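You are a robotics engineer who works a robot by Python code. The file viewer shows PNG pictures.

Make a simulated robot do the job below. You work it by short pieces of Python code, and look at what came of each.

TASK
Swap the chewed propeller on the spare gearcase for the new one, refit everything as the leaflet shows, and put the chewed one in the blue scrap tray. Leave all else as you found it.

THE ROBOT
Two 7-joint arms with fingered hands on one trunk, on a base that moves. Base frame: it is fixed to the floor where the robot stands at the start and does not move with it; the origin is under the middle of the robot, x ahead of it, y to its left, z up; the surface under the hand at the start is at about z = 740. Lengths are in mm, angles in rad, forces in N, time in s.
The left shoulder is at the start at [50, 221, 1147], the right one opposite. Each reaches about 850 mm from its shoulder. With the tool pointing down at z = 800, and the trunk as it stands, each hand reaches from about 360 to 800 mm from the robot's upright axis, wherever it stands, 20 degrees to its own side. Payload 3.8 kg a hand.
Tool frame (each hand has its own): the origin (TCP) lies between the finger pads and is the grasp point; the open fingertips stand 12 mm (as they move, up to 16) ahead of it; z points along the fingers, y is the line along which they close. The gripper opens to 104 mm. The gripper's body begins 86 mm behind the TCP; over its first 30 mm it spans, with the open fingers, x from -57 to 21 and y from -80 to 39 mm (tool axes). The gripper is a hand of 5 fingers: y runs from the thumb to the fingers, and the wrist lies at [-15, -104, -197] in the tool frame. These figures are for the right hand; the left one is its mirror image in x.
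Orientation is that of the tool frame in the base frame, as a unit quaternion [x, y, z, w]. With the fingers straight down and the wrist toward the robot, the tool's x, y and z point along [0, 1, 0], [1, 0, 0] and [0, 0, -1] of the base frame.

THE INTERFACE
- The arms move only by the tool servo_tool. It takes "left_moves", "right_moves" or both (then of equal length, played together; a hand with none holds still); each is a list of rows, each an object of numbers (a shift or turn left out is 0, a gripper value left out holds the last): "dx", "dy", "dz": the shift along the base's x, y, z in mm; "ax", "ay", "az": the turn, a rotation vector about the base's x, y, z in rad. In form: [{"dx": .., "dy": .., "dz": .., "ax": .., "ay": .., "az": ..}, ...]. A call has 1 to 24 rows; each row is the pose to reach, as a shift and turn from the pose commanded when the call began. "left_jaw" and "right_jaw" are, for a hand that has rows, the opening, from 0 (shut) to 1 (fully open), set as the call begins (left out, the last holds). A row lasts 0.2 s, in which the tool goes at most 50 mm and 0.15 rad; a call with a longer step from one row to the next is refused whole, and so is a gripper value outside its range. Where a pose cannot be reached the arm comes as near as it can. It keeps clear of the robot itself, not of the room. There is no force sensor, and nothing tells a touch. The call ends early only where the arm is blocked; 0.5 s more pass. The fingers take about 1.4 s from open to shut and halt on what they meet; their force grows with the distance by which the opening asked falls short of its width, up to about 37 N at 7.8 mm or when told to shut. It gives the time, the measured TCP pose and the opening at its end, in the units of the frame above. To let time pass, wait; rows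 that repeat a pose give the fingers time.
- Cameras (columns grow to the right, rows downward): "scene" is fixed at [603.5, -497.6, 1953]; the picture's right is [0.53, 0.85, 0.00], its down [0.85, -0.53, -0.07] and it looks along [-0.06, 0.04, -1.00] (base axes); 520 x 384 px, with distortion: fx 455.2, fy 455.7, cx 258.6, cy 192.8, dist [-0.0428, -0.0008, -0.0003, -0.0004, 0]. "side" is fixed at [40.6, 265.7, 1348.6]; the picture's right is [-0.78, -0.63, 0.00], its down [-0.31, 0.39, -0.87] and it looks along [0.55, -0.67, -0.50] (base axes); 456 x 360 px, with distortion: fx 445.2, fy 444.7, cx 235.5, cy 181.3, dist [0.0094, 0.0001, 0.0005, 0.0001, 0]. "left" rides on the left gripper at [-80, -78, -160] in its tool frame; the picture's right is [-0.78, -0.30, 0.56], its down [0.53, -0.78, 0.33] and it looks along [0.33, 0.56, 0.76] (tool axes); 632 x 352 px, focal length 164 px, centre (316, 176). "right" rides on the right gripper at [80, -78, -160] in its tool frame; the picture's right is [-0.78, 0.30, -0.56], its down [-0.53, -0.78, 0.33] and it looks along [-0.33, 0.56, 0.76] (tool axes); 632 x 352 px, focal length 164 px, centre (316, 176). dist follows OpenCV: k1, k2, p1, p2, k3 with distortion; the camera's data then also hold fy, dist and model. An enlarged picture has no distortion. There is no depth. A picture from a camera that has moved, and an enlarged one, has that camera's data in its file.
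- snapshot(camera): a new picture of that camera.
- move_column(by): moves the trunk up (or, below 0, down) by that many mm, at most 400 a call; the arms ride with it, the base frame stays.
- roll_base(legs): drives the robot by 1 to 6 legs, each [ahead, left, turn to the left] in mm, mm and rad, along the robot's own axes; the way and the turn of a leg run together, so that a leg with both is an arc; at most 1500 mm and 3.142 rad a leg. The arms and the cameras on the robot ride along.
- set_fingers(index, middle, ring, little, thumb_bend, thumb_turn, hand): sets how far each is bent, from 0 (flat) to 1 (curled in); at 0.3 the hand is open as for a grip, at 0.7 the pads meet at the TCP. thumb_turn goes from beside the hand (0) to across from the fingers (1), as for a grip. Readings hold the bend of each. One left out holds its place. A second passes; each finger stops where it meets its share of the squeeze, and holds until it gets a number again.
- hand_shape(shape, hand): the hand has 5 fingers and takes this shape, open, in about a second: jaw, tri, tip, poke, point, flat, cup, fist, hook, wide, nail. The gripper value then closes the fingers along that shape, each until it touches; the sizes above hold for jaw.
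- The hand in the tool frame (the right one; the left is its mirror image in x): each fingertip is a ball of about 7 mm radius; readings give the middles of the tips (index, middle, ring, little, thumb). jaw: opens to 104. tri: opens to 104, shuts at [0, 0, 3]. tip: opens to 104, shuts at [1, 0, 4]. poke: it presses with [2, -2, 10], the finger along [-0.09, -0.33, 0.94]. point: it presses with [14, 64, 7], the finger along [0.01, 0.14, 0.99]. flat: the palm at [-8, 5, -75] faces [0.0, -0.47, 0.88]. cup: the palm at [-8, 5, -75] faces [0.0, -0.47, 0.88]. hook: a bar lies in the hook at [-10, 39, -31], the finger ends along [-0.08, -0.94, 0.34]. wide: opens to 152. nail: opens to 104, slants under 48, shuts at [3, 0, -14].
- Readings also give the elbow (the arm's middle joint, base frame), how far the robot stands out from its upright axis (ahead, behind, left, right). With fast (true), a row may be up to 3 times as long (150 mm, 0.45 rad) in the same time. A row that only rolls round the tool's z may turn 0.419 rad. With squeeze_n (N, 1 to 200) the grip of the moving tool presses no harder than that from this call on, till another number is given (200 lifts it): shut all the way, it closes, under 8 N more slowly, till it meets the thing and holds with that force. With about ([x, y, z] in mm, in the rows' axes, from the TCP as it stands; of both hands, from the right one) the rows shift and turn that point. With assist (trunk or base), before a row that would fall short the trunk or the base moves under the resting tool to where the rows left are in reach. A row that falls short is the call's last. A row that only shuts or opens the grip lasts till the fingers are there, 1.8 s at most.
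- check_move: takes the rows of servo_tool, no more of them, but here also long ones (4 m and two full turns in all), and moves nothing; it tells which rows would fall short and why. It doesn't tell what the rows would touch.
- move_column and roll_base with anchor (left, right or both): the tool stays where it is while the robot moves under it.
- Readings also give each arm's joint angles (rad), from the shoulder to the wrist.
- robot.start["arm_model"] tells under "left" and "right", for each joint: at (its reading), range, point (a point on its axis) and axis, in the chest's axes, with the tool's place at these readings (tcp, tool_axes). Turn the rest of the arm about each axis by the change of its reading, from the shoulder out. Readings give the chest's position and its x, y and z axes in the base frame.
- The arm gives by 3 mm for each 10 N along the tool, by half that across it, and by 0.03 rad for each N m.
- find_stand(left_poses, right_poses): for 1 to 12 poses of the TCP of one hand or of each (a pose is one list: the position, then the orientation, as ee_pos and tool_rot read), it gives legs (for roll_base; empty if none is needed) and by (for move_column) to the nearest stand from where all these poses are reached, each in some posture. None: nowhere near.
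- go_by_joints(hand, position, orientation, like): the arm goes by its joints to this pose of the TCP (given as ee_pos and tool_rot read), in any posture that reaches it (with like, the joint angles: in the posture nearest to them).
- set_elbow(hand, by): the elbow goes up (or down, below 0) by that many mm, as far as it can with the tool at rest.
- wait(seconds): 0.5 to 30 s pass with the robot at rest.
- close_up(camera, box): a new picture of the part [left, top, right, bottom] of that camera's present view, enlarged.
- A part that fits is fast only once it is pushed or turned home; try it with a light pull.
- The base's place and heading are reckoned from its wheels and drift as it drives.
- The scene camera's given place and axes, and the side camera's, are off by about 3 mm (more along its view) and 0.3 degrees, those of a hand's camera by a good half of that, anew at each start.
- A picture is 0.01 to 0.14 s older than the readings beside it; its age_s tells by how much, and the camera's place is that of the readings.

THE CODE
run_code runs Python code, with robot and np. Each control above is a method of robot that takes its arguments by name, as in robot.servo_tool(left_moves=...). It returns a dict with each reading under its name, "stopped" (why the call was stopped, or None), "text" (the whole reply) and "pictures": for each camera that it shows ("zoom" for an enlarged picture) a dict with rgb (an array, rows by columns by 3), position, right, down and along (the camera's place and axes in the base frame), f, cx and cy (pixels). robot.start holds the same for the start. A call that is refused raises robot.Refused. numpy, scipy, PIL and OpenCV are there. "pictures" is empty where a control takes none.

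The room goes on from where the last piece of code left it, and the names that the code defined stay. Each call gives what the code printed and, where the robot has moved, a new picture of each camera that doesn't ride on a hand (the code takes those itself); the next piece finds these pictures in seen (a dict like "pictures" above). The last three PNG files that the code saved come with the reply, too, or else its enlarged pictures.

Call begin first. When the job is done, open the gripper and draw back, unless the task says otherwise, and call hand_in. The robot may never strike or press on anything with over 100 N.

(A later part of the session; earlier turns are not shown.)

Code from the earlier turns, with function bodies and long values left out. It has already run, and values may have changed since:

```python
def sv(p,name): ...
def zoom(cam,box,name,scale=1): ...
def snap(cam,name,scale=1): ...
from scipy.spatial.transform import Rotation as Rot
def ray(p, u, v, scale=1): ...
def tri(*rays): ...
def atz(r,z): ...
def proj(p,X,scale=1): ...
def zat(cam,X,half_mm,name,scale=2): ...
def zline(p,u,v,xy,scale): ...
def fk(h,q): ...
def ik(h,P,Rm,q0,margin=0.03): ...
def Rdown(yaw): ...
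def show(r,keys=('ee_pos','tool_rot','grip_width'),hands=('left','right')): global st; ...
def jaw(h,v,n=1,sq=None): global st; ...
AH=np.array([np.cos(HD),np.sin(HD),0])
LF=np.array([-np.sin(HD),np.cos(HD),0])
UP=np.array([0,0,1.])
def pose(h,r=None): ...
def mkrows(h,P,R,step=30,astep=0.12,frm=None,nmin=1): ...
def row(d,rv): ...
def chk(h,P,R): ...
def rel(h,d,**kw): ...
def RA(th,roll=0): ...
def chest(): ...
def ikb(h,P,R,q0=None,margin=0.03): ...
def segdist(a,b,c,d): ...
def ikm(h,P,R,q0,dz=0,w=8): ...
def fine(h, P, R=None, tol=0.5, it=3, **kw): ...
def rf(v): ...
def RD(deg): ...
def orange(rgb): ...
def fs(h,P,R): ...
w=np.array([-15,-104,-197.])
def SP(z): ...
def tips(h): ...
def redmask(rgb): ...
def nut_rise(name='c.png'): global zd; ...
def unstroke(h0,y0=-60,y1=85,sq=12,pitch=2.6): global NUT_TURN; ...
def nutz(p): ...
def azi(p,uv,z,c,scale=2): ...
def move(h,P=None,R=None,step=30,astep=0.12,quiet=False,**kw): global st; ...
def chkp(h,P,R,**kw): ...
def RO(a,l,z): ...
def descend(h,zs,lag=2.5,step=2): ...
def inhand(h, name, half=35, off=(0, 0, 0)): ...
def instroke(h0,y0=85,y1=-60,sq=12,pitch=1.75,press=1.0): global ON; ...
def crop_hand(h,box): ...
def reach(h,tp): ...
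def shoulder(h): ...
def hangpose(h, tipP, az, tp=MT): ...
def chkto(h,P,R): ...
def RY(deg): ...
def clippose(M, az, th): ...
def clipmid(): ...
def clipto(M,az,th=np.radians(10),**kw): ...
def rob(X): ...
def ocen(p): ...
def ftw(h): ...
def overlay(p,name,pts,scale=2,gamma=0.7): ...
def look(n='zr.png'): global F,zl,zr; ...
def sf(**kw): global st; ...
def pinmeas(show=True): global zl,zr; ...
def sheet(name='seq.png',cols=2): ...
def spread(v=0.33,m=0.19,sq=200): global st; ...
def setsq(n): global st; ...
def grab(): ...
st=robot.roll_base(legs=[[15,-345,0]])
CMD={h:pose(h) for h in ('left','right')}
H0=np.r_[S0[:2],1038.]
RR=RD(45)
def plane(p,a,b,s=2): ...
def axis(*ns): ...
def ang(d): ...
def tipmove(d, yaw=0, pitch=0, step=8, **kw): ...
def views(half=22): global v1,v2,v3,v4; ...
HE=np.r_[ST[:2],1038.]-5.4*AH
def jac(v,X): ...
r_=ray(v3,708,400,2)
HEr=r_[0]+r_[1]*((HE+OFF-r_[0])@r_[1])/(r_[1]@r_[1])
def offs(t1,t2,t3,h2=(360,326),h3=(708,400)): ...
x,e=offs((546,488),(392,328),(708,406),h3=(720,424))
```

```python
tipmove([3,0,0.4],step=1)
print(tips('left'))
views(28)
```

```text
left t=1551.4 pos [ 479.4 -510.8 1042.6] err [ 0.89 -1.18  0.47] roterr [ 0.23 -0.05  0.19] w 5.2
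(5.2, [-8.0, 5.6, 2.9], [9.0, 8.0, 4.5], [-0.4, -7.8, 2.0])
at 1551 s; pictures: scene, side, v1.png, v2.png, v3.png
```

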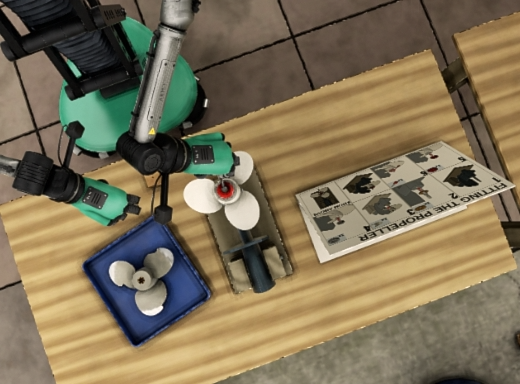

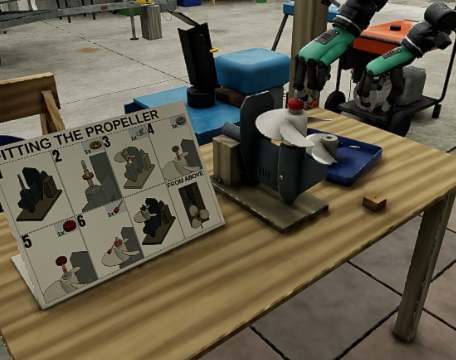

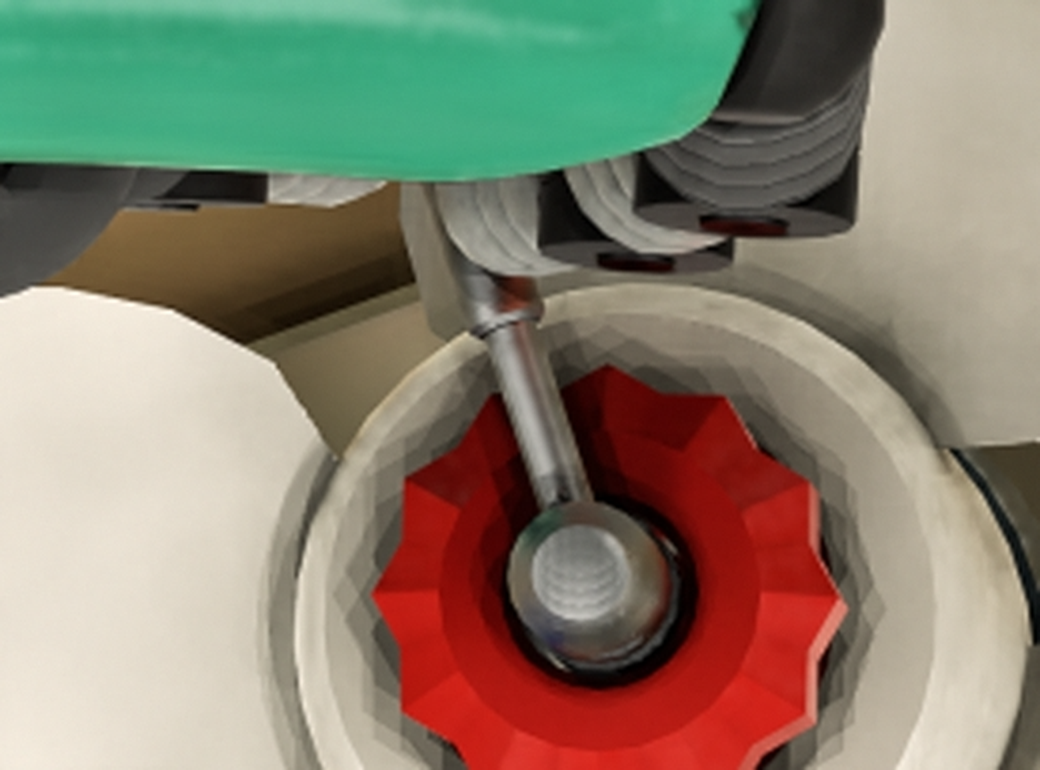

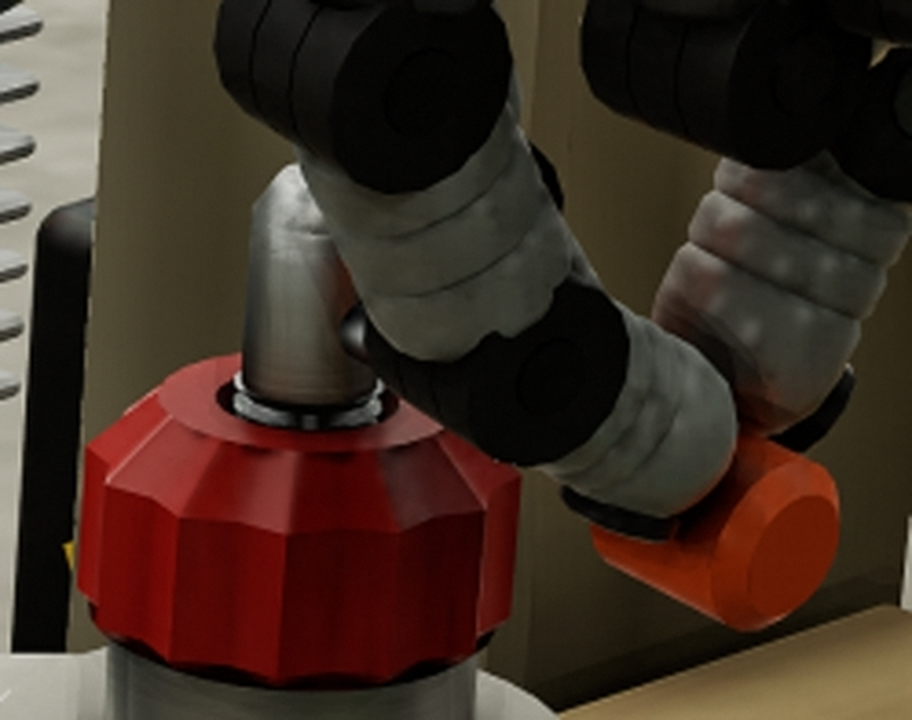

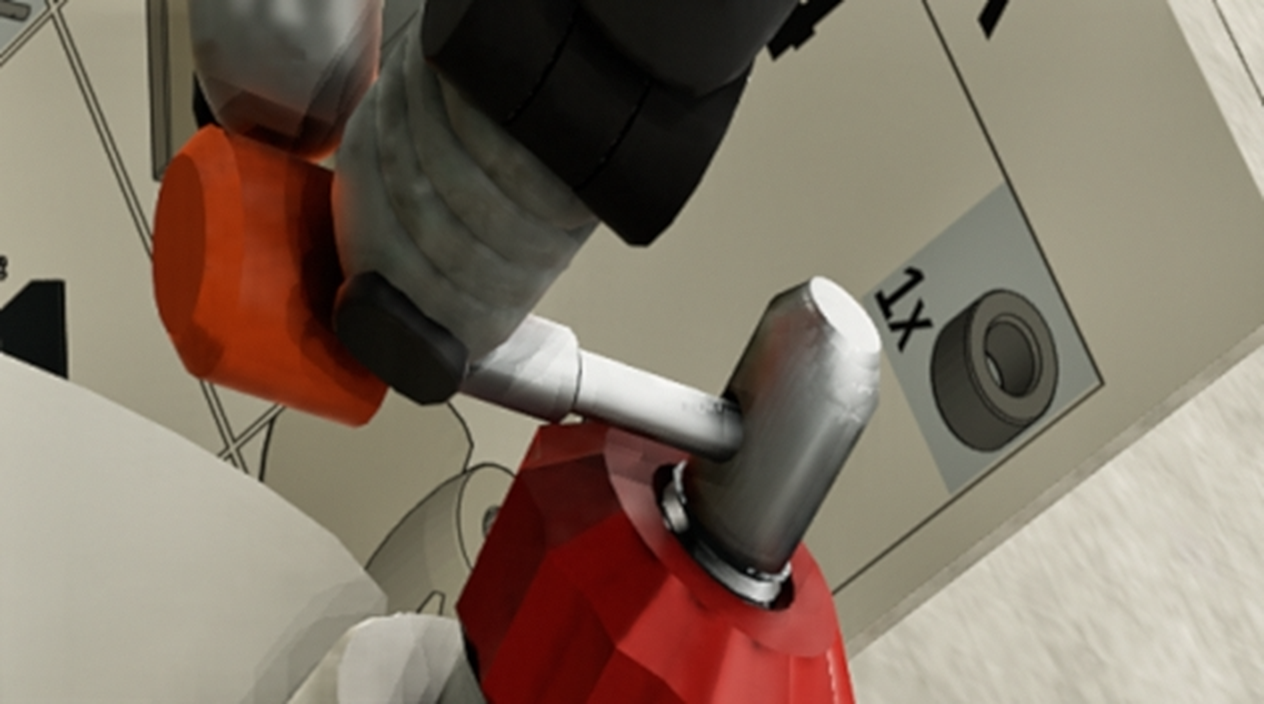

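```python
views(34)
kE=offs(None,(792,552),None) if False else None
def knobend(u2,u3):
    X=HE-46*AH; r2=ray(v2,*u2,2); r3=ray(v3,*u3,2)
    return tri((r2[0]+(HEr-HE),r2[1]),r3)
p,Rm=pose('left'); print('TCP rel hole',rf(p-HEr),'fingers',[rf(f-HEr).round(1) for f in ftw('left')])
print(rob(HEr),st['right_joint angles'],rob(shoulder('right')))
def Rfing(fdir_tool,fdir,palm_world):
    # tool rotation that puts the finger's direction along fdir, with tool -y as near palm_world as can be
    a=np.array(fdir_tool,float); a/=np.linalg.norm(a); b=np.array([0,-1.,0]); b-=a*(a@b); b/=np.linalg.norm(b)
    A=np.array(fdir,float); A/=np.linalg.norm(A); B=np.array(palm_world,float); B-=A*(A@B); B/=np.linalg.norm(B)
    return np.c_[A,B,np.cross(A,B)]@np.c_[a,b,np.cross(a,b)].T
PT=np.array([14,64,7.]); PD=[0.01,0.14,0.99]; PK=np.array([2,-2,10.]); PKD=[-0.09,-0.33,0.94]
KE=HEr-46.5*AH-4*UP
q0=np.array(st['right_joint angles'])
for nm,pt,pd in (('point',PT,PD),('poke',PK,PKD)):
  for yaw in (0,20):
    for roll in (0,40,80):
        fd=np.cos(np.radians(yaw))*AH+np.sin(np.radians(yaw))*LF
        pw=-np.cos(np.radians(roll))*UP-np.sin(np.radians(roll))*LF
        R_=Rfing(pd,fd,pw); P_=KE-R_@pt
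        q,e,pts=ikm('right',P_,R_,q0); print(nm,yaw,roll,round(e,1),q.round(1),'wrist',rf(P_+R_@w-HEr).round(),'cam',rf(P_+R_@[80,-78,-160]-HEr).round(),'|',chkto('right',P_,R_)[:90])
```

```text
TCP rel hole [-30.96   2.28   7.27] fingers [array([-22. ,   6.3,   4.7]), array([-38.2,  11.8,   2.5]), array([-58.2,   2.4,  68.5]), array([-71.1,   2.6,  73.8]), array([-31.9,  -5.5,   5.3])]
[ 587.6  271.1 1035.3] [0.97, 0.274, -1.208, 1.328, 0.84, -0.949, 0.218] [  15.6 -223.8 1344.3]
point 0 0 75.0 [ 0.6 -0.4 -1.6  0.6 -1.4 -1.3  2.2] wrist [-272.  -27. -142.] cam [-231.   68. -121.] | row 11, 12, 13, 14 (row 11: the arm would meet the robot's body; short by 17.0 mm and 0.14
point 0 40 14.0 [ 0.7 -0.4 -1.6  0.5 -1.6 -1.1  1.6] wrist [-272. -109.  -92.] cam [-231.  -24. -137.] | row 12, 13 (row 12: the arm would meet the robot's body; short by 5.0 mm and 0.052 rad; th
point 0 80 0.3 [ 0.7 -0.1 -1.4  1.1 -1.2 -0.8  0.5] wrist [-272. -140.   -1.] cam [-231. -104.  -91.] | every row is in reach
point 20 0 45.0 [ 0.7 -0.4 -1.6  0.4 -1.7 -1.1  2.5] wrist [-249. -103. -142.] cam [-243.    0. -121.] | row 11, 12, 13 (row 11: the arm would meet the robot's body; short by 13.0 mm and 0.105 ra
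point 20 40 3.0 [ 0.7 -0.3 -1.6  0.4 -1.9 -1.   2.1] wrist [-222. -177.  -95.] cam [-213.  -81. -138.] | row 13 (row 13: the arm would meet the robot's body; short by 5.0 mm and 0.035 rad; the la
point 20 80 0.1 [ 0.8  0.1 -1.5  1.1 -1.6 -0.5  1. ] wrist [-211. -209.   -3.] cam [-185. -160.  -92.] | every row is in reach
poke 0 0 95.6 [ 0.7 -0.4 -1.6  0.5 -1.8 -1.4  2.3] wrist [-206.  -37. -168.] cam [-188.   61. -134.] | row 12, 13, 14, 15, 16, 17 (row 12: the arm would meet the robot's body; short by 5.0 mm a
poke 0 40 29.5 [ 0.7 -0.4 -1.5  0.4  1.   1.1 -1.1] wrist [-206. -133. -106.] cam [-188.  -37. -143.] | row 14, 15 (row 14: the arm would meet the robot's body; short by 17.0 mm and 0.14 rad; th
poke 0 80 0.3 [ 0.7 -0.1 -1.3  1.   1.   0.3 -1.7] wrist [-206. -168.    4.] cam [-188. -117.  -87.] | every row is in reach
poke 20 0 79.5 [ 0.7 -0.4 -1.6  0.4  1.2  1.3 -0.5] wrist [-184.  -89. -168.] cam [-201.    9. -134.] | row 13, 14, 15, 16, 17 (row 13: the arm would meet the robot's body; short by 5.0 mm and 0
poke 20 40 34.8 [ 0.8 -0.4 -1.4  0.2  0.6  1.2 -0.6] wrist [-152. -177. -110.] cam [-169.  -79. -144.] | row 15, 16 (row 15: the arm is stretched; short by 15.0 mm and 0.14 rad; the last pose is 
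poke 20 80 0.4 [ 0.9 -0.1 -1.4  0.7  0.1  0.6 -0.7] wrist [-139. -212.    2.] cam [-140. -158.  -88.] | every row is in reach
at 1551 s; pictures: scene, side, v1.png, v2.png, v3.png
```

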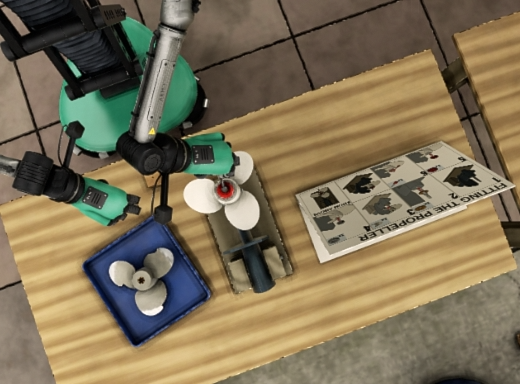

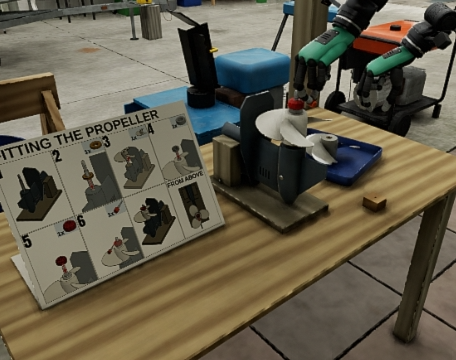

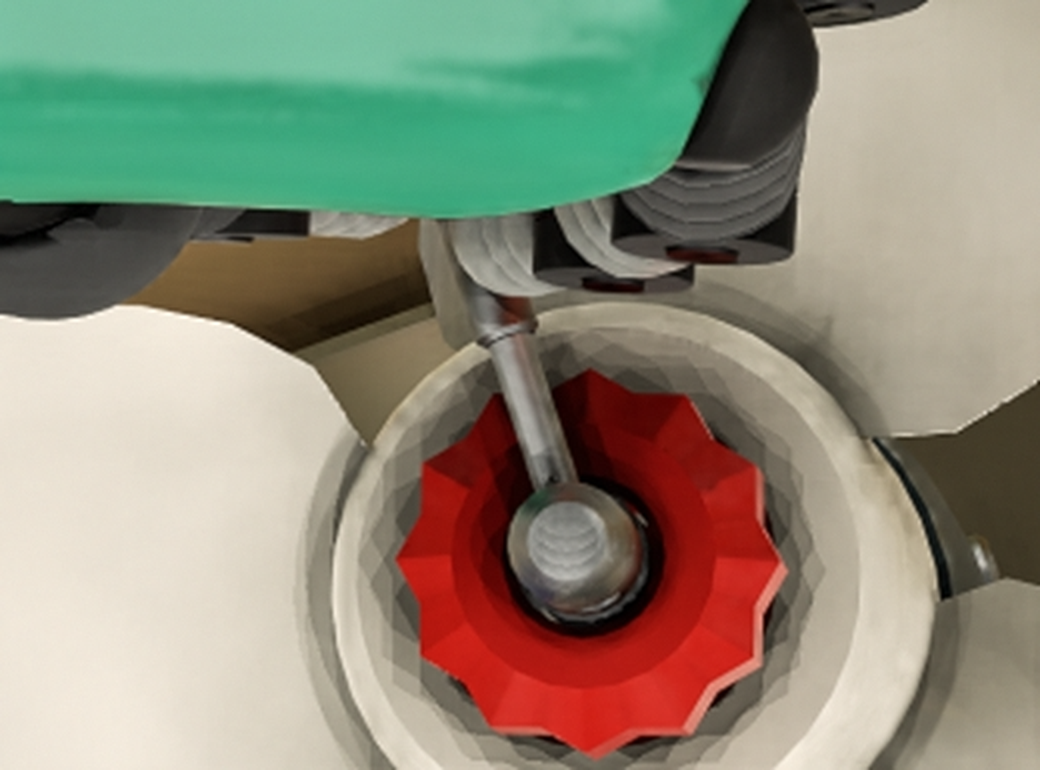

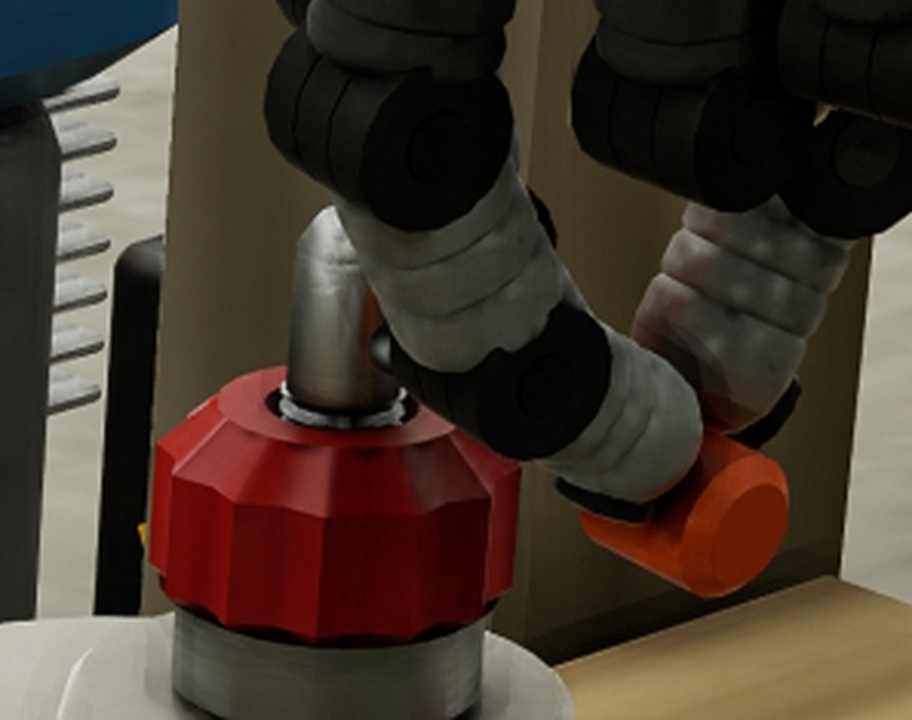

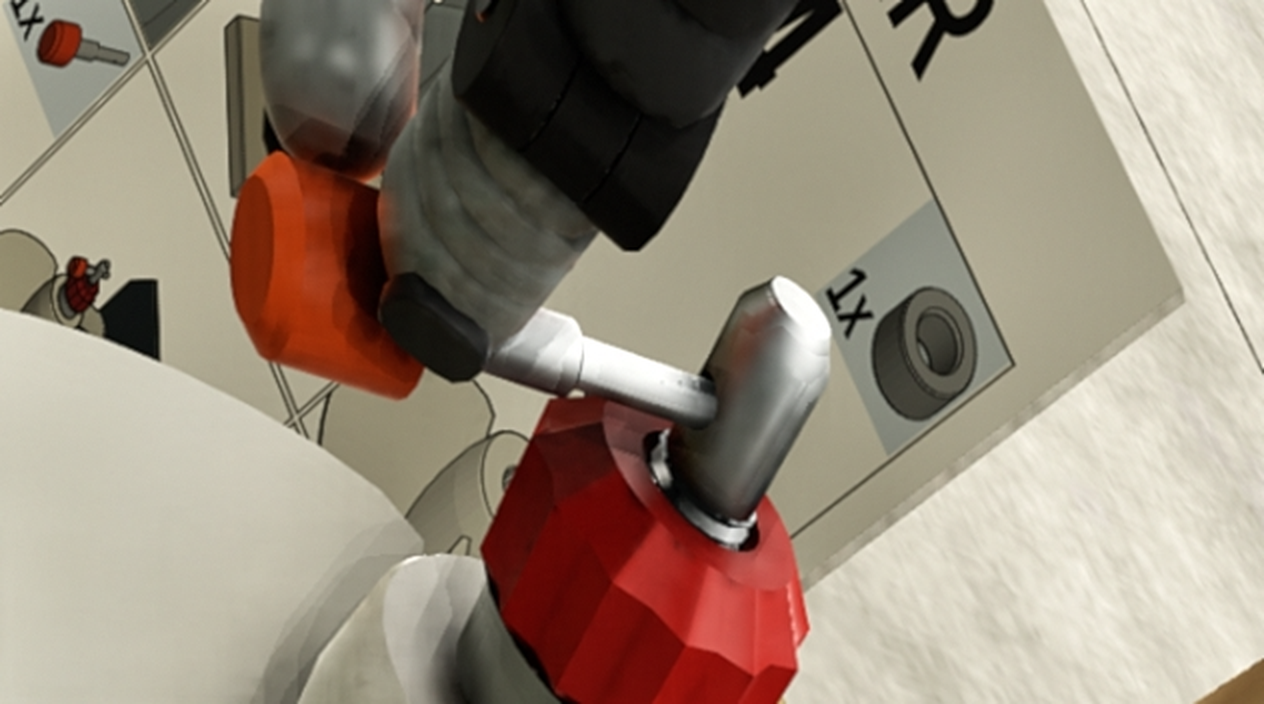

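```python
RN=Rfing([0,0,1],AH,-np.cos(np.radians(95))*UP-np.sin(np.radians(95))*LF); print(RN)
def hp(a,l,u): return HEr+a*AH+l*LF+u*UP
Rmid=Rot.from_rotvec(0.5*Rot.from_matrix(RN@RR.T).as_rotvec()).as_matrix()@RR
print(chkto('right',hp(-150,-170,-20),Rmid))
jaw('right',0.0,sq=6); print(tips('right'))
ok=move('right',hp(-150,-170,-20),Rmid,step=35,astep=0.14)
print(chkto('right',hp(-150,-20,-6),RN))
if ok: ok=move('right',hp(-150,-20,-6),RN,step=35,astep=0.14)
print(st['right_joint angles'],tips('left'))
print(chkto('right',hp(-35,0,0),RN))
s=snap('scene','s.png',2); v2=zat('side',H0-50*AH,70,'v2.png')
```

```text
[[-0.02  0.21  0.98]
 [-0.09  0.97 -0.21]
 [-1.   -0.09  0.  ]]
every row is in reach
(0.0, [9.0, 3.5, 5.1], [-8.7, 2.9, 3.9], [0.5, -4.2, 1.5])
right t=1554.9 pos [ 326.4 -654.1 1014.5] err [-0.24 -0.07 -0.83] roterr [-0.04  0.03  0.22] w 0.0
every row is in reach
right t=1556.8 pos [ 359.  -509.7 1029. ] err [ 0.66 -2.28 -0.33] roterr [ 0.09 -0.14  0.02] w 0.0
[0.883, -0.119, -1.806, 1.325, -0.764, -1.0, 0.208] (3.6, [-8.0, 5.6, 2.9], [9.0, 8.0, 4.5], [-0.4, -7.8, 2.0])
every row is in reach
at 1557 s; pictures: scene, side, s.png, v2.png
```

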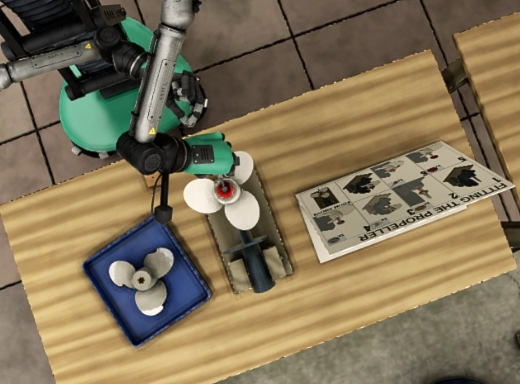

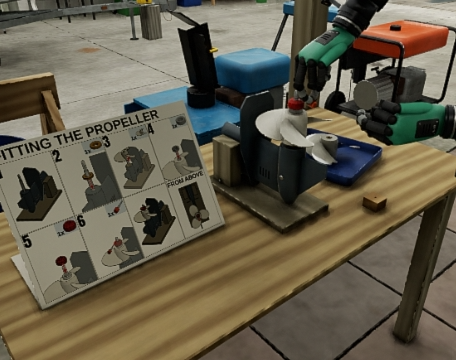

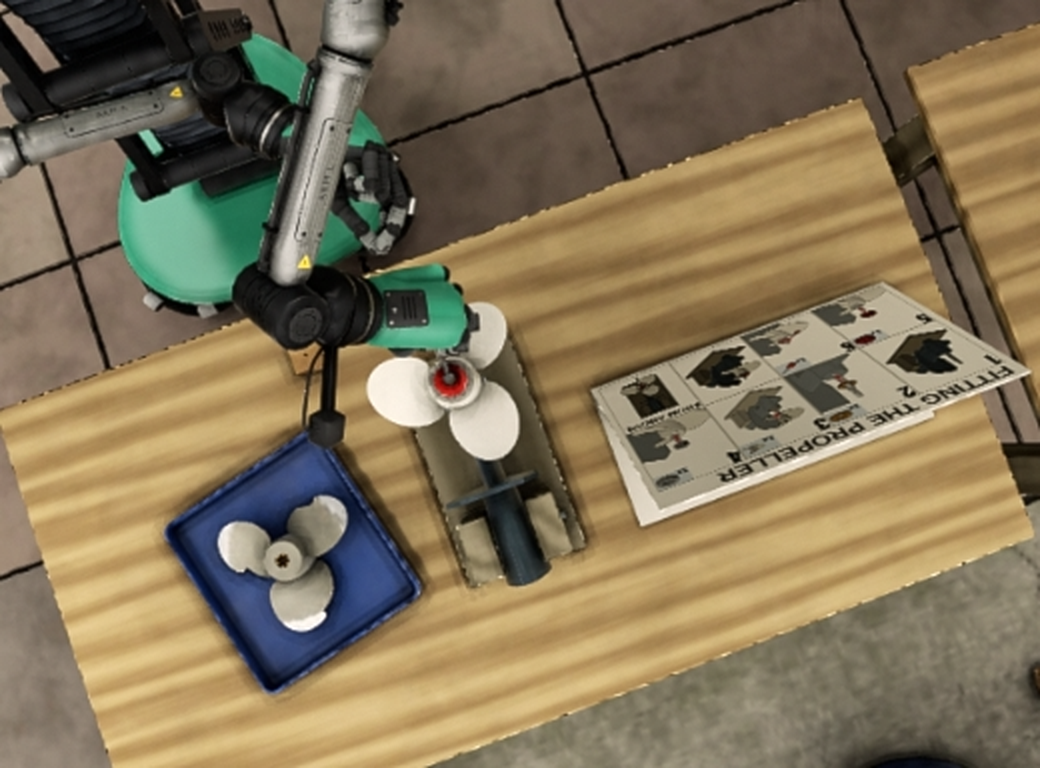

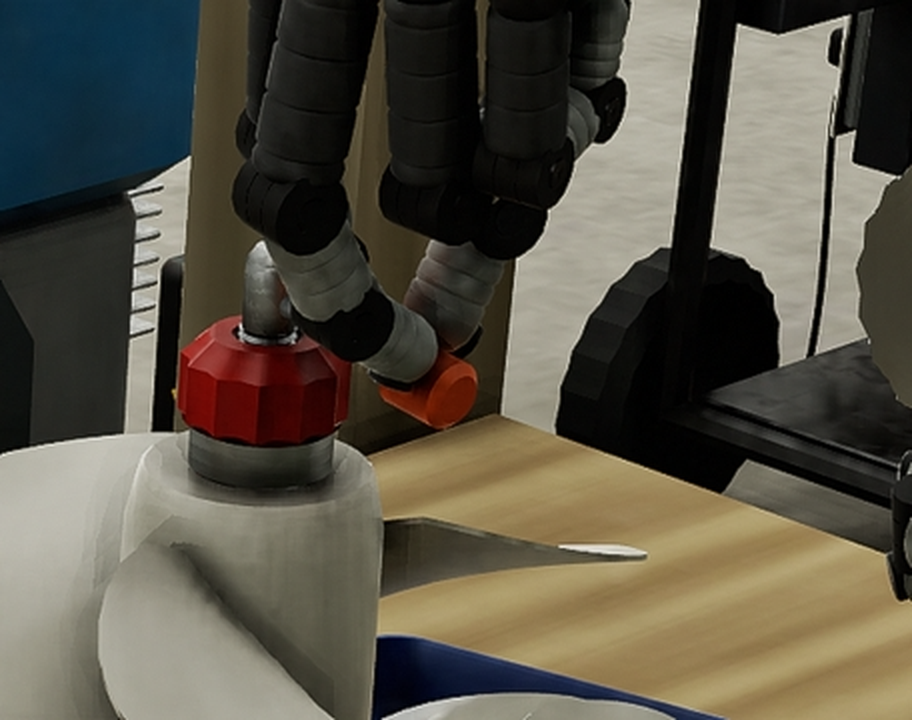

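```python
jaw('right',0.1,sq=10); jaw('right',0.025); st=robot.wait(seconds=0.5); print(tips('right'))
move('right',hp(-102,-1,-5),RN,step=15)
v2=zat('side',H0-62*AH,45,'v2.png'); v3=zat('right',hp(-55,0,-3),45,'v3.png')
FR=ftw('right'); overlay(v3,'v3.png',[(FR[0],7,'cyan'),(FR[1],7,'yellow'),(FR[4],7,'magenta')])
overlay(v2,'v2.png',[(f-(HEr-HE),7,c) for f,c in zip((FR[0],FR[1],FR[4]),('cyan','yellow','magenta'))])
v4=zat('left',hp(-45,0,-3),45,'v4.png')
```

```text
(2.8, [9.6, 8.7, 3.7], [-8.7, 8.9, 4.2], [-0.3, -8.5, 2.0])
right t=1561.0 pos [ 409.6 -499.9 1029.6] err [ 0.33 -0.91 -0.73] roterr [ 0.01 -0.13 -0.06] w 2.3
at 1561 s; pictures: scene, side, v3.png, v2.png, v4.png
```

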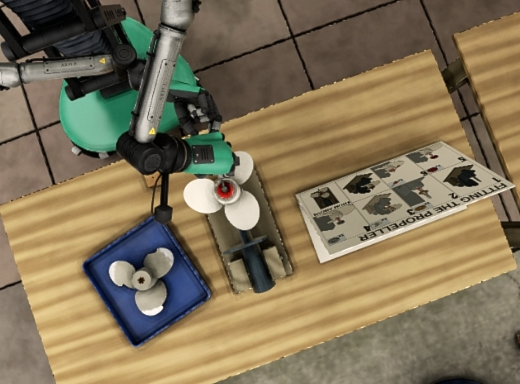

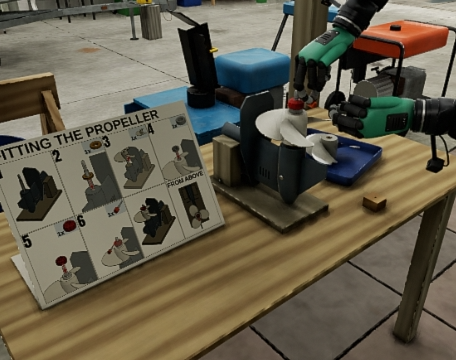

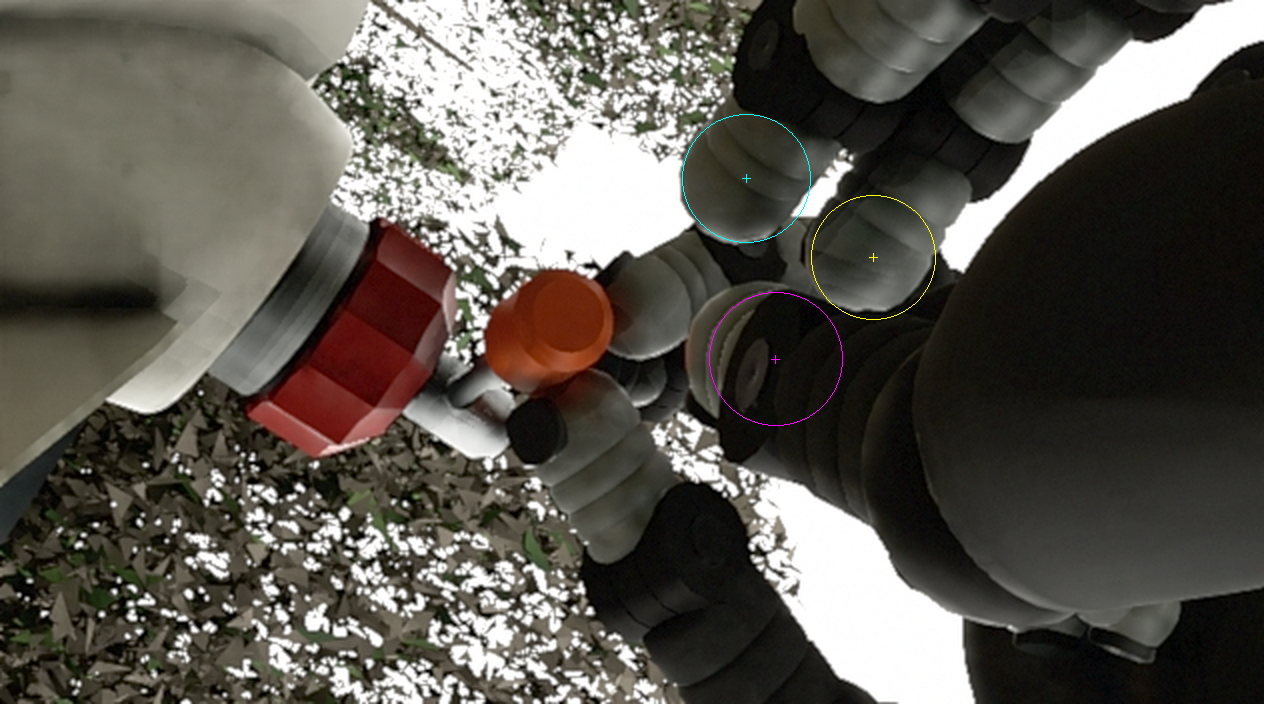

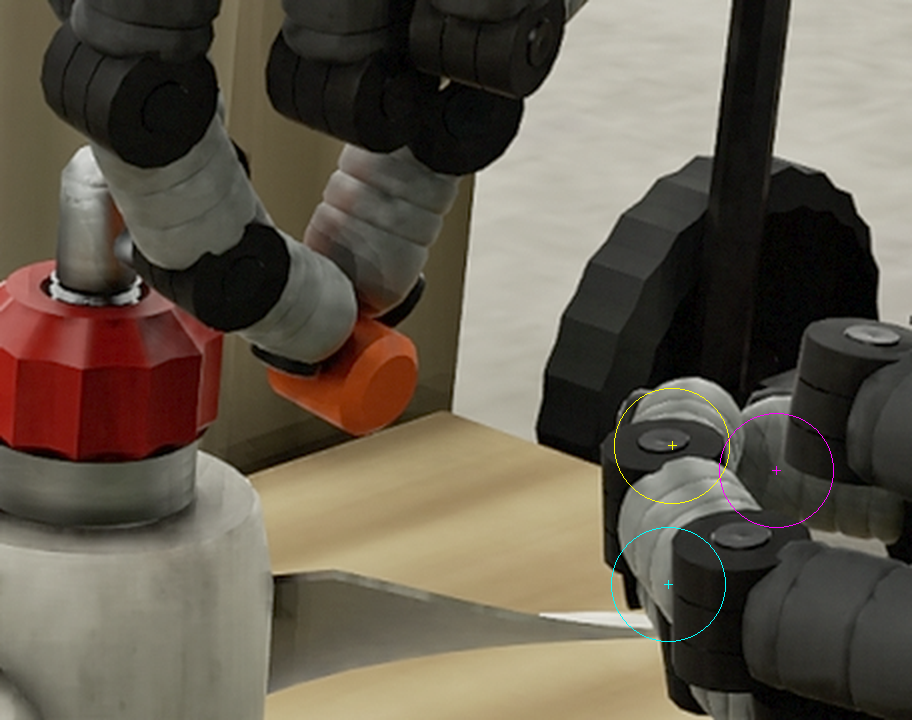

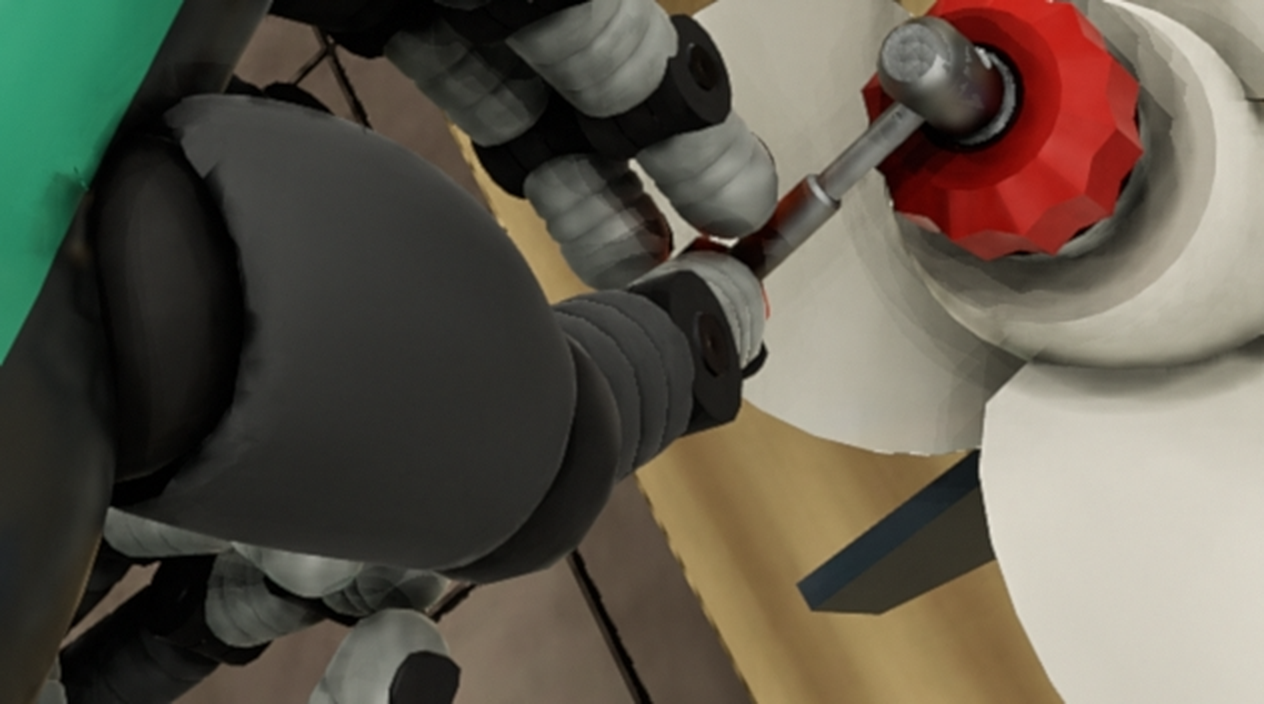

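```python
X,e=tri(r_,ray(v3,465,393,2)); print('hole',rf(X-HEr),e)
# side-camera shift from the right fingertips
FR=ftw('right'); act={1:(688,432),4:(790,452)}
sh=[]
for i,uv in act.items():
    r2=ray(v2,*uv,2); t=(FR[i]-r2[0])@r2[1]/(r2[1]@r2[1]); sh.append(FR[i]-(r2[0]+t*r2[1]))
sh=np.mean(sh,0); print('shift',sh)
r2=ray(v2,388,386,2); KE,e=tri((r2[0]+sh,r2[1]),ray(v3,574,316,2)); print('knob end',rf(KE-HEr),e)
r2=ray(v2,125,248,2); H2,e=tri((r2[0]+sh,r2[1]),ray(v3,465,393,2)); print('hole2',rf(H2-HEr),e, 'knob-hole',rf(KE-H2))
p,Rm=pose('right'); print('knob end in tool',Rm.T@(KE-p))
```

```text
hole [ 3.4   3.83 -2.42] [0.55, 0.55]
shift [ 5.72  3.84 -2.75]
knob end [-45.27   3.26  -8.62] [0.45, 0.45]
hole2 [ 2.21  2.88 -2.94] [0.28, 0.28] knob-hole [-47.48   0.38  -5.67]
knob end in tool [ 2.55  5.38 56.2 ]
at 1561 s; pictures: none, as the robot has not moved
```

```python
H2=HEr+2.7*AH+3.3*LF-2.7*UP
NEST=np.array([0.4,2.0,8.0])
def nestto(X,step=5,**kw):
    ok=move('right',np.array(X)-RN@NEST,RN,step=step,quiet=True,**kw); p,Rm=pose('right'); N=p+Rm@NEST
    print('nest rel hole',rf(N-H2).round(1),'err',rf(N-X).round(1),tips('right')); return ok
jaw('right',0.012)
nestto(KE-42*AH)
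jaw('left',0.2); print(tips('left'))
rel('left',[0,0,0]) if False else None
move('left',CMD['left'][0]+[0,0,60],None,step=12)
v2=zat('side',H0-45*AH,40,'v2.png'); v3=zat('right',hp(-50,0,-3),40,'v3.png')
```

```text
nest rel hole [-90.3  -1.3  -6.3] err [-0.4 -1.3 -0.4] (0.0, [8.8, 4.2, 4.3], [-9.7, 4.2, 2.7], [0.4, -1.6, 2.2])
(20.4, [-8.1, 16.7, 3.9], [9.3, 16.5, 4.4], [0.2, -18.2, 3.3])
left t=1565.8 pos [ 479.8 -509.7 1103.2] err [ 1.29 -0.08  1.07] roterr [ 0.12 -0.03  0.3 ] w 20.4
at 1566 s; pictures: scene, side, v2.png, v3.png
```

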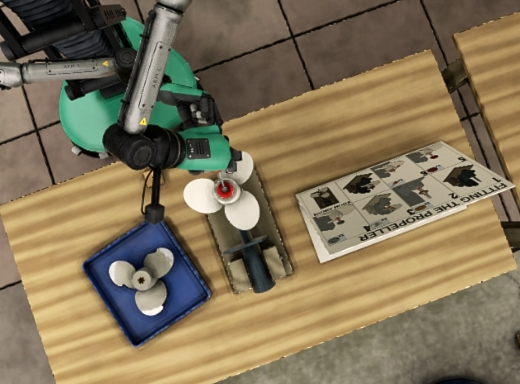

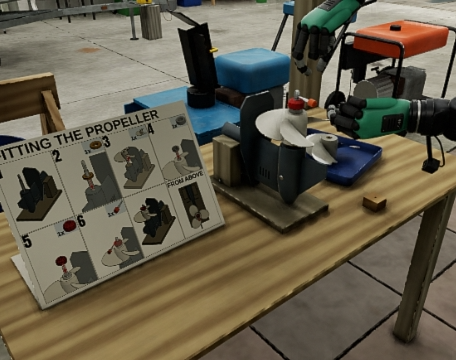

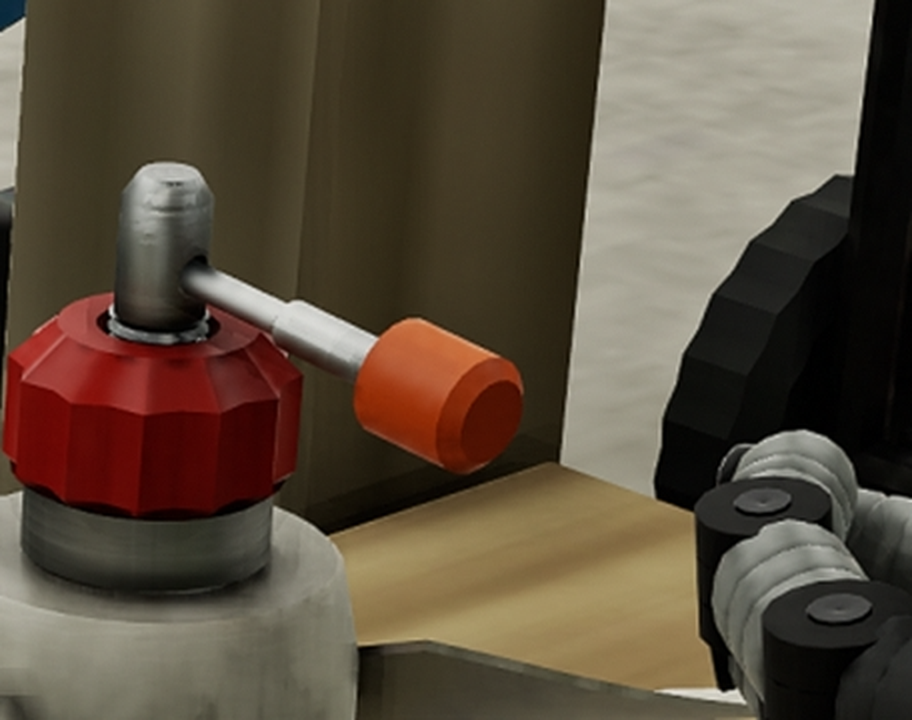

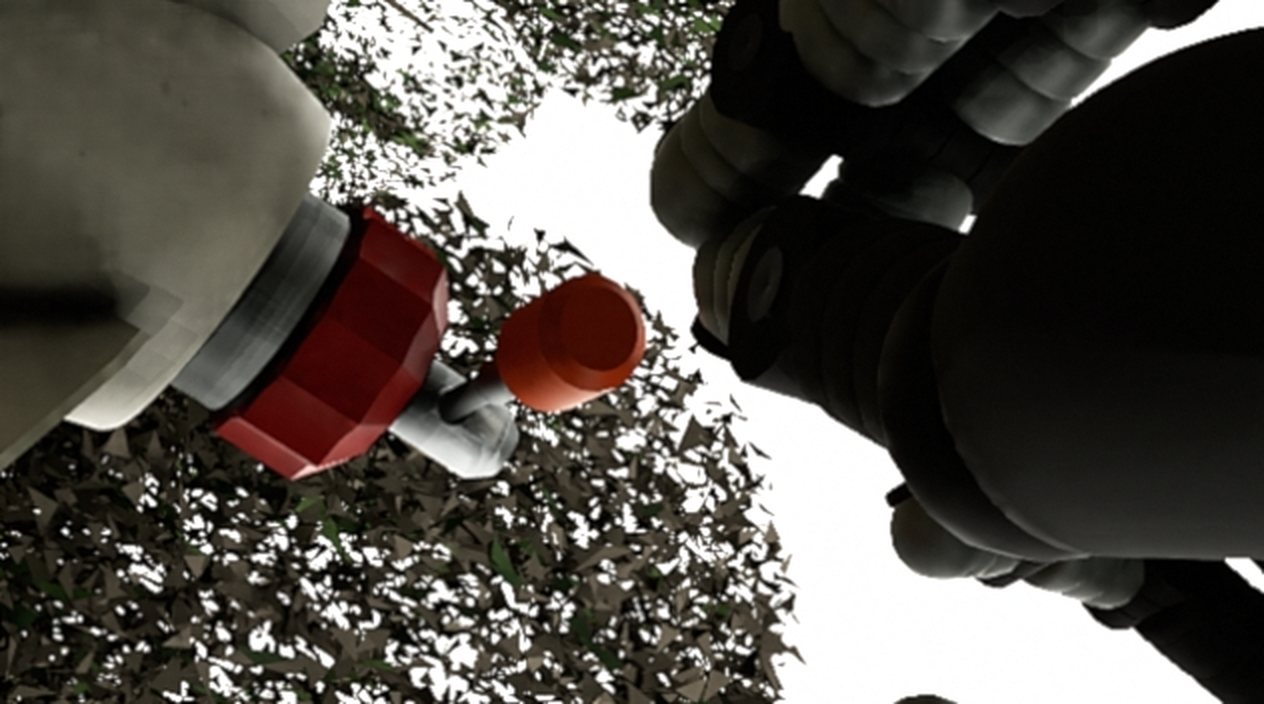

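```python
r2=ray(v2,492,421,2); KE,e=tri((r2[0]+sh,r2[1]),ray(v3,598,325,2)); print('knob end',rf(KE-H2),e)
jaw('right',0.1); jaw('right',0.024); print(tips('right'))
f=np.array(st['right_fingertips'])[[0,1,4]]
A=2*(f[1:,:2]-f[0,:2]); B=(f[1:,:2]**2).sum(1)-(f[0,:2]**2).sum(); cc=np.linalg.solve(A,B); print(cc,np.linalg.norm(f[0,:2]-cc))
NEST=np.array([cc[0],cc[1],8.0])
nestto(KE-12*AH+1.0*LF,step=8)
nestto(KE-4*AH+1.0*LF,step=2)
v2=zat('side',H0-35*AH,36,'v2.png'); v3=zat('right',hp(-45,0,-3),35,'v3.png'); v4=zat('left',hp(-35,0,-3),40,'v4.png')
```

```text
knob end [-48.05  -0.87  -4.01] [0.1, 0.1]
(3.8, [7.4, 8.2, 3.6], [-9.0, 7.7, 4.6], [0.2, -6.6, 2.0])
[-0.65  2.96] 9.601404018705212
nest rel hole [-59.4  -2.   -7.1] err [ 0.7 -2.1 -3.1] (2.0, [7.4, 8.2, 3.6], [-9.0, 7.7, 4.6], [-0.2, -8.4, 2.9])
nest rel hole [-52.6  -1.5  -4.9] err [-0.6 -1.6 -0.9] (2.5, [7.4, 8.2, 3.6], [-9.0, 8.2, 3.1], [-0.2, -8.4, 2.9])
at 1571 s; pictures: scene, side, v2.png, v3.png, v4.png
```

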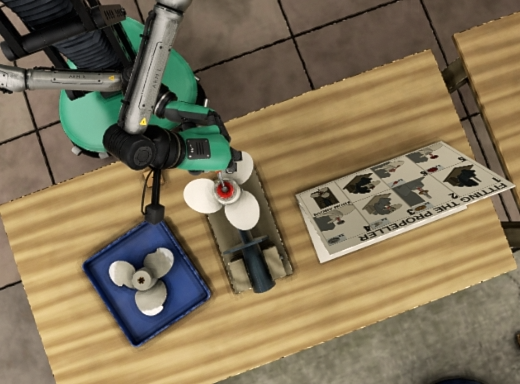

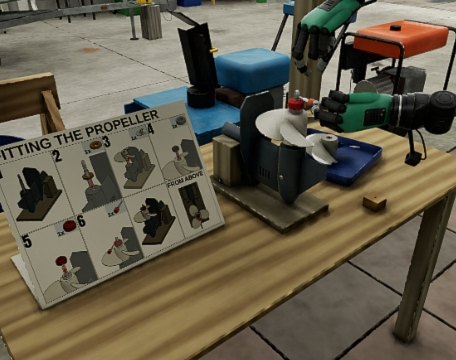

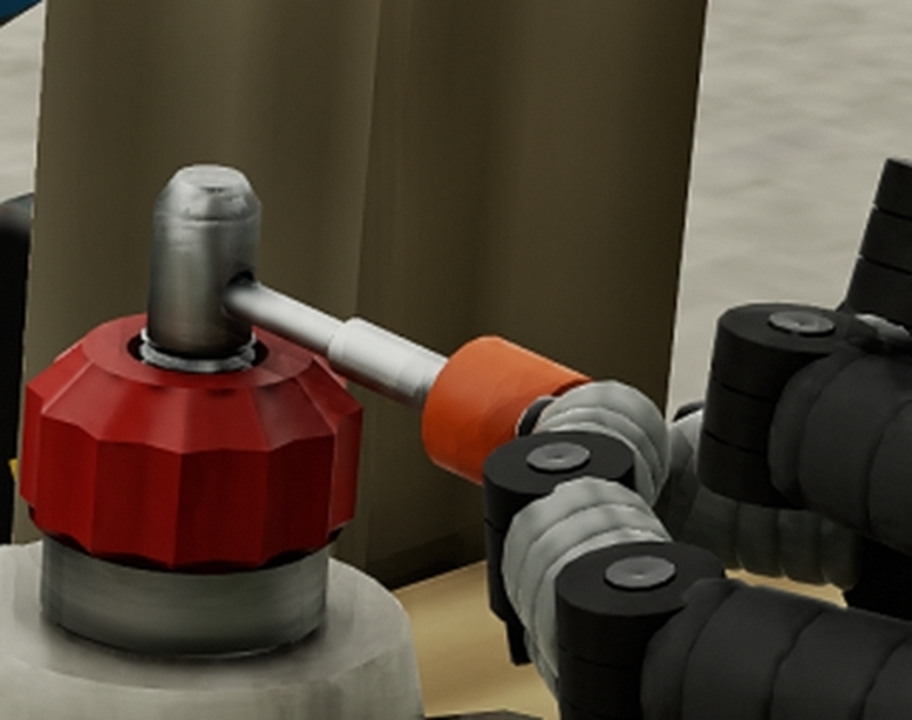

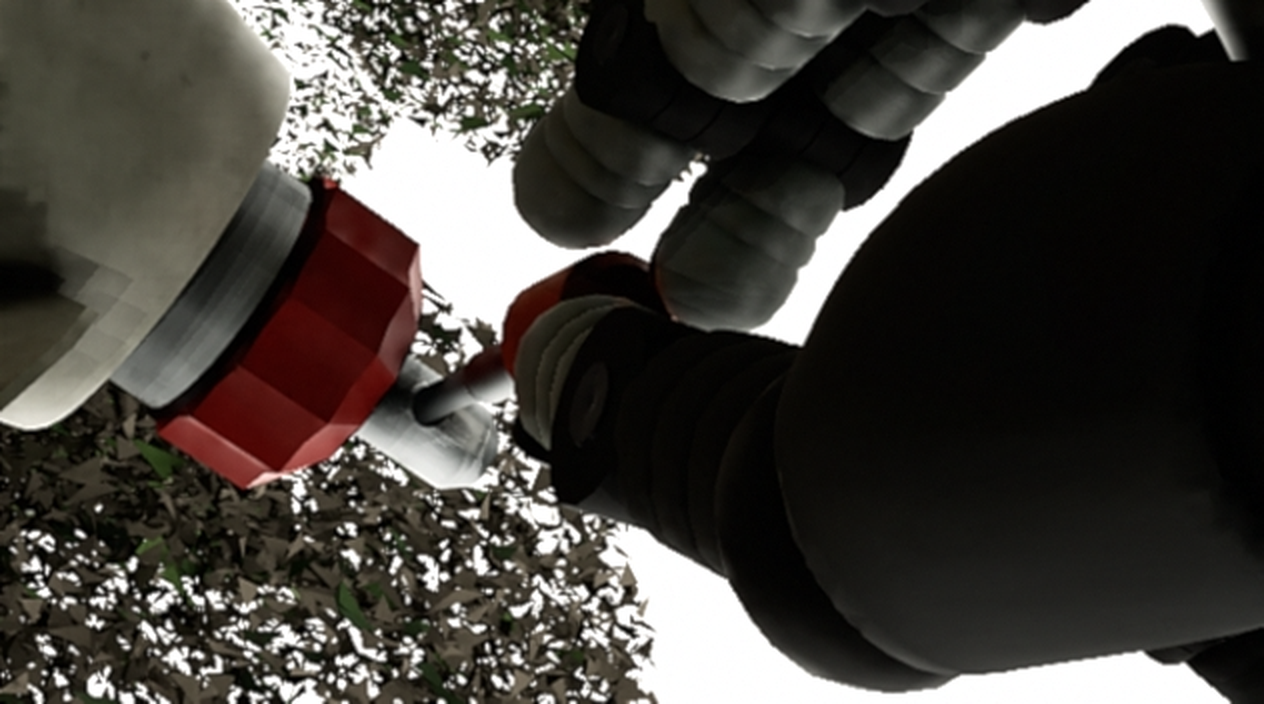

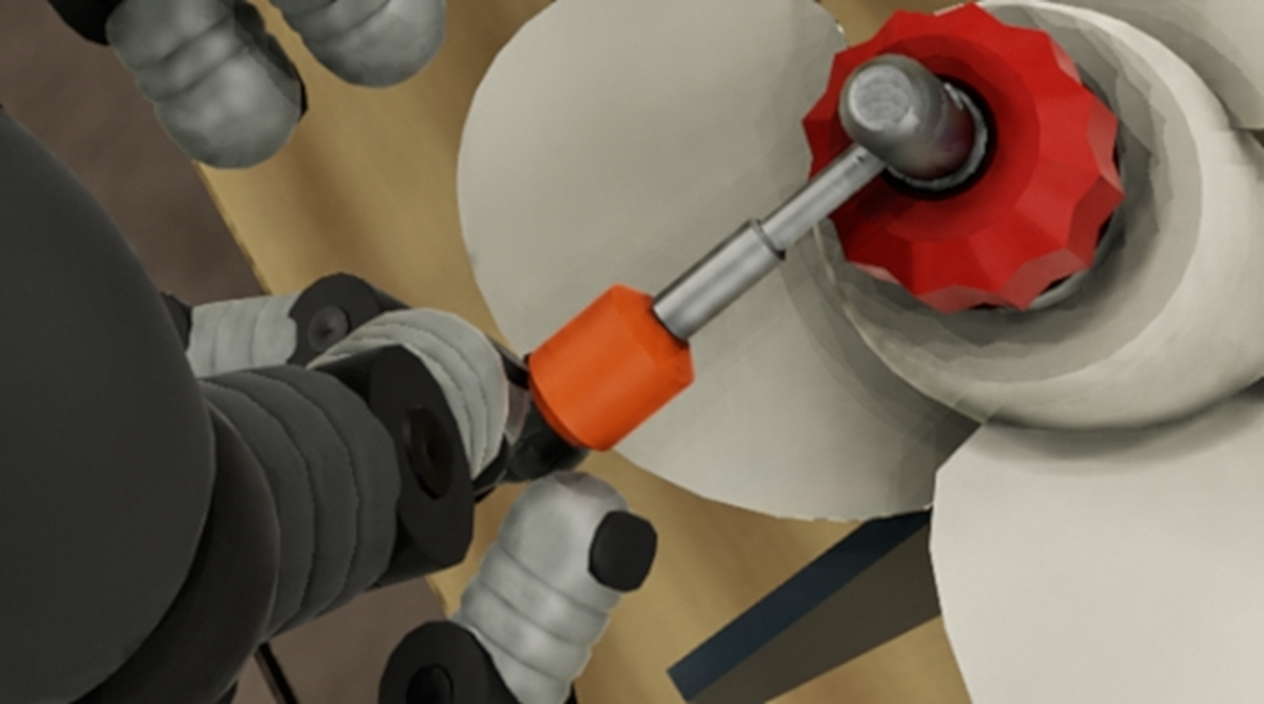

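```python
nestto(KE+0.5*AH+1.5*LF+0.8*UP,step=1)
nestto(H2-46*AH+1.2*LF+0.5*UP,step=1)
def views2():
    global v2,v3,v4
    v2=zat('side',H0-35*AH,36,'v2.png'); v3=zat('right',hp(-35,0,-3),35,'v3.png'); v4=zat('left',hp(-30,0,-3),40,'v4.png')
views2()
```

```text
nest rel hole [-49.4  -0.1  -4.2] err [-1.8 -0.7 -1. ] (1.3, [7.4, 8.2, 3.6], [-8.9, 7.8, 4.8], [-0.2, -8.4, 2.9])
nest rel hole [-45.8  -0.2  -1.8] err [ 0.2 -1.4 -2.3] (2.5, [7.4, 8.2, 3.6], [-9.5, 8.5, 3.1], [-0.2, -8.4, 2.9])
at 1574 s; pictures: scene, side, v2.png, v3.png, v4.png
```

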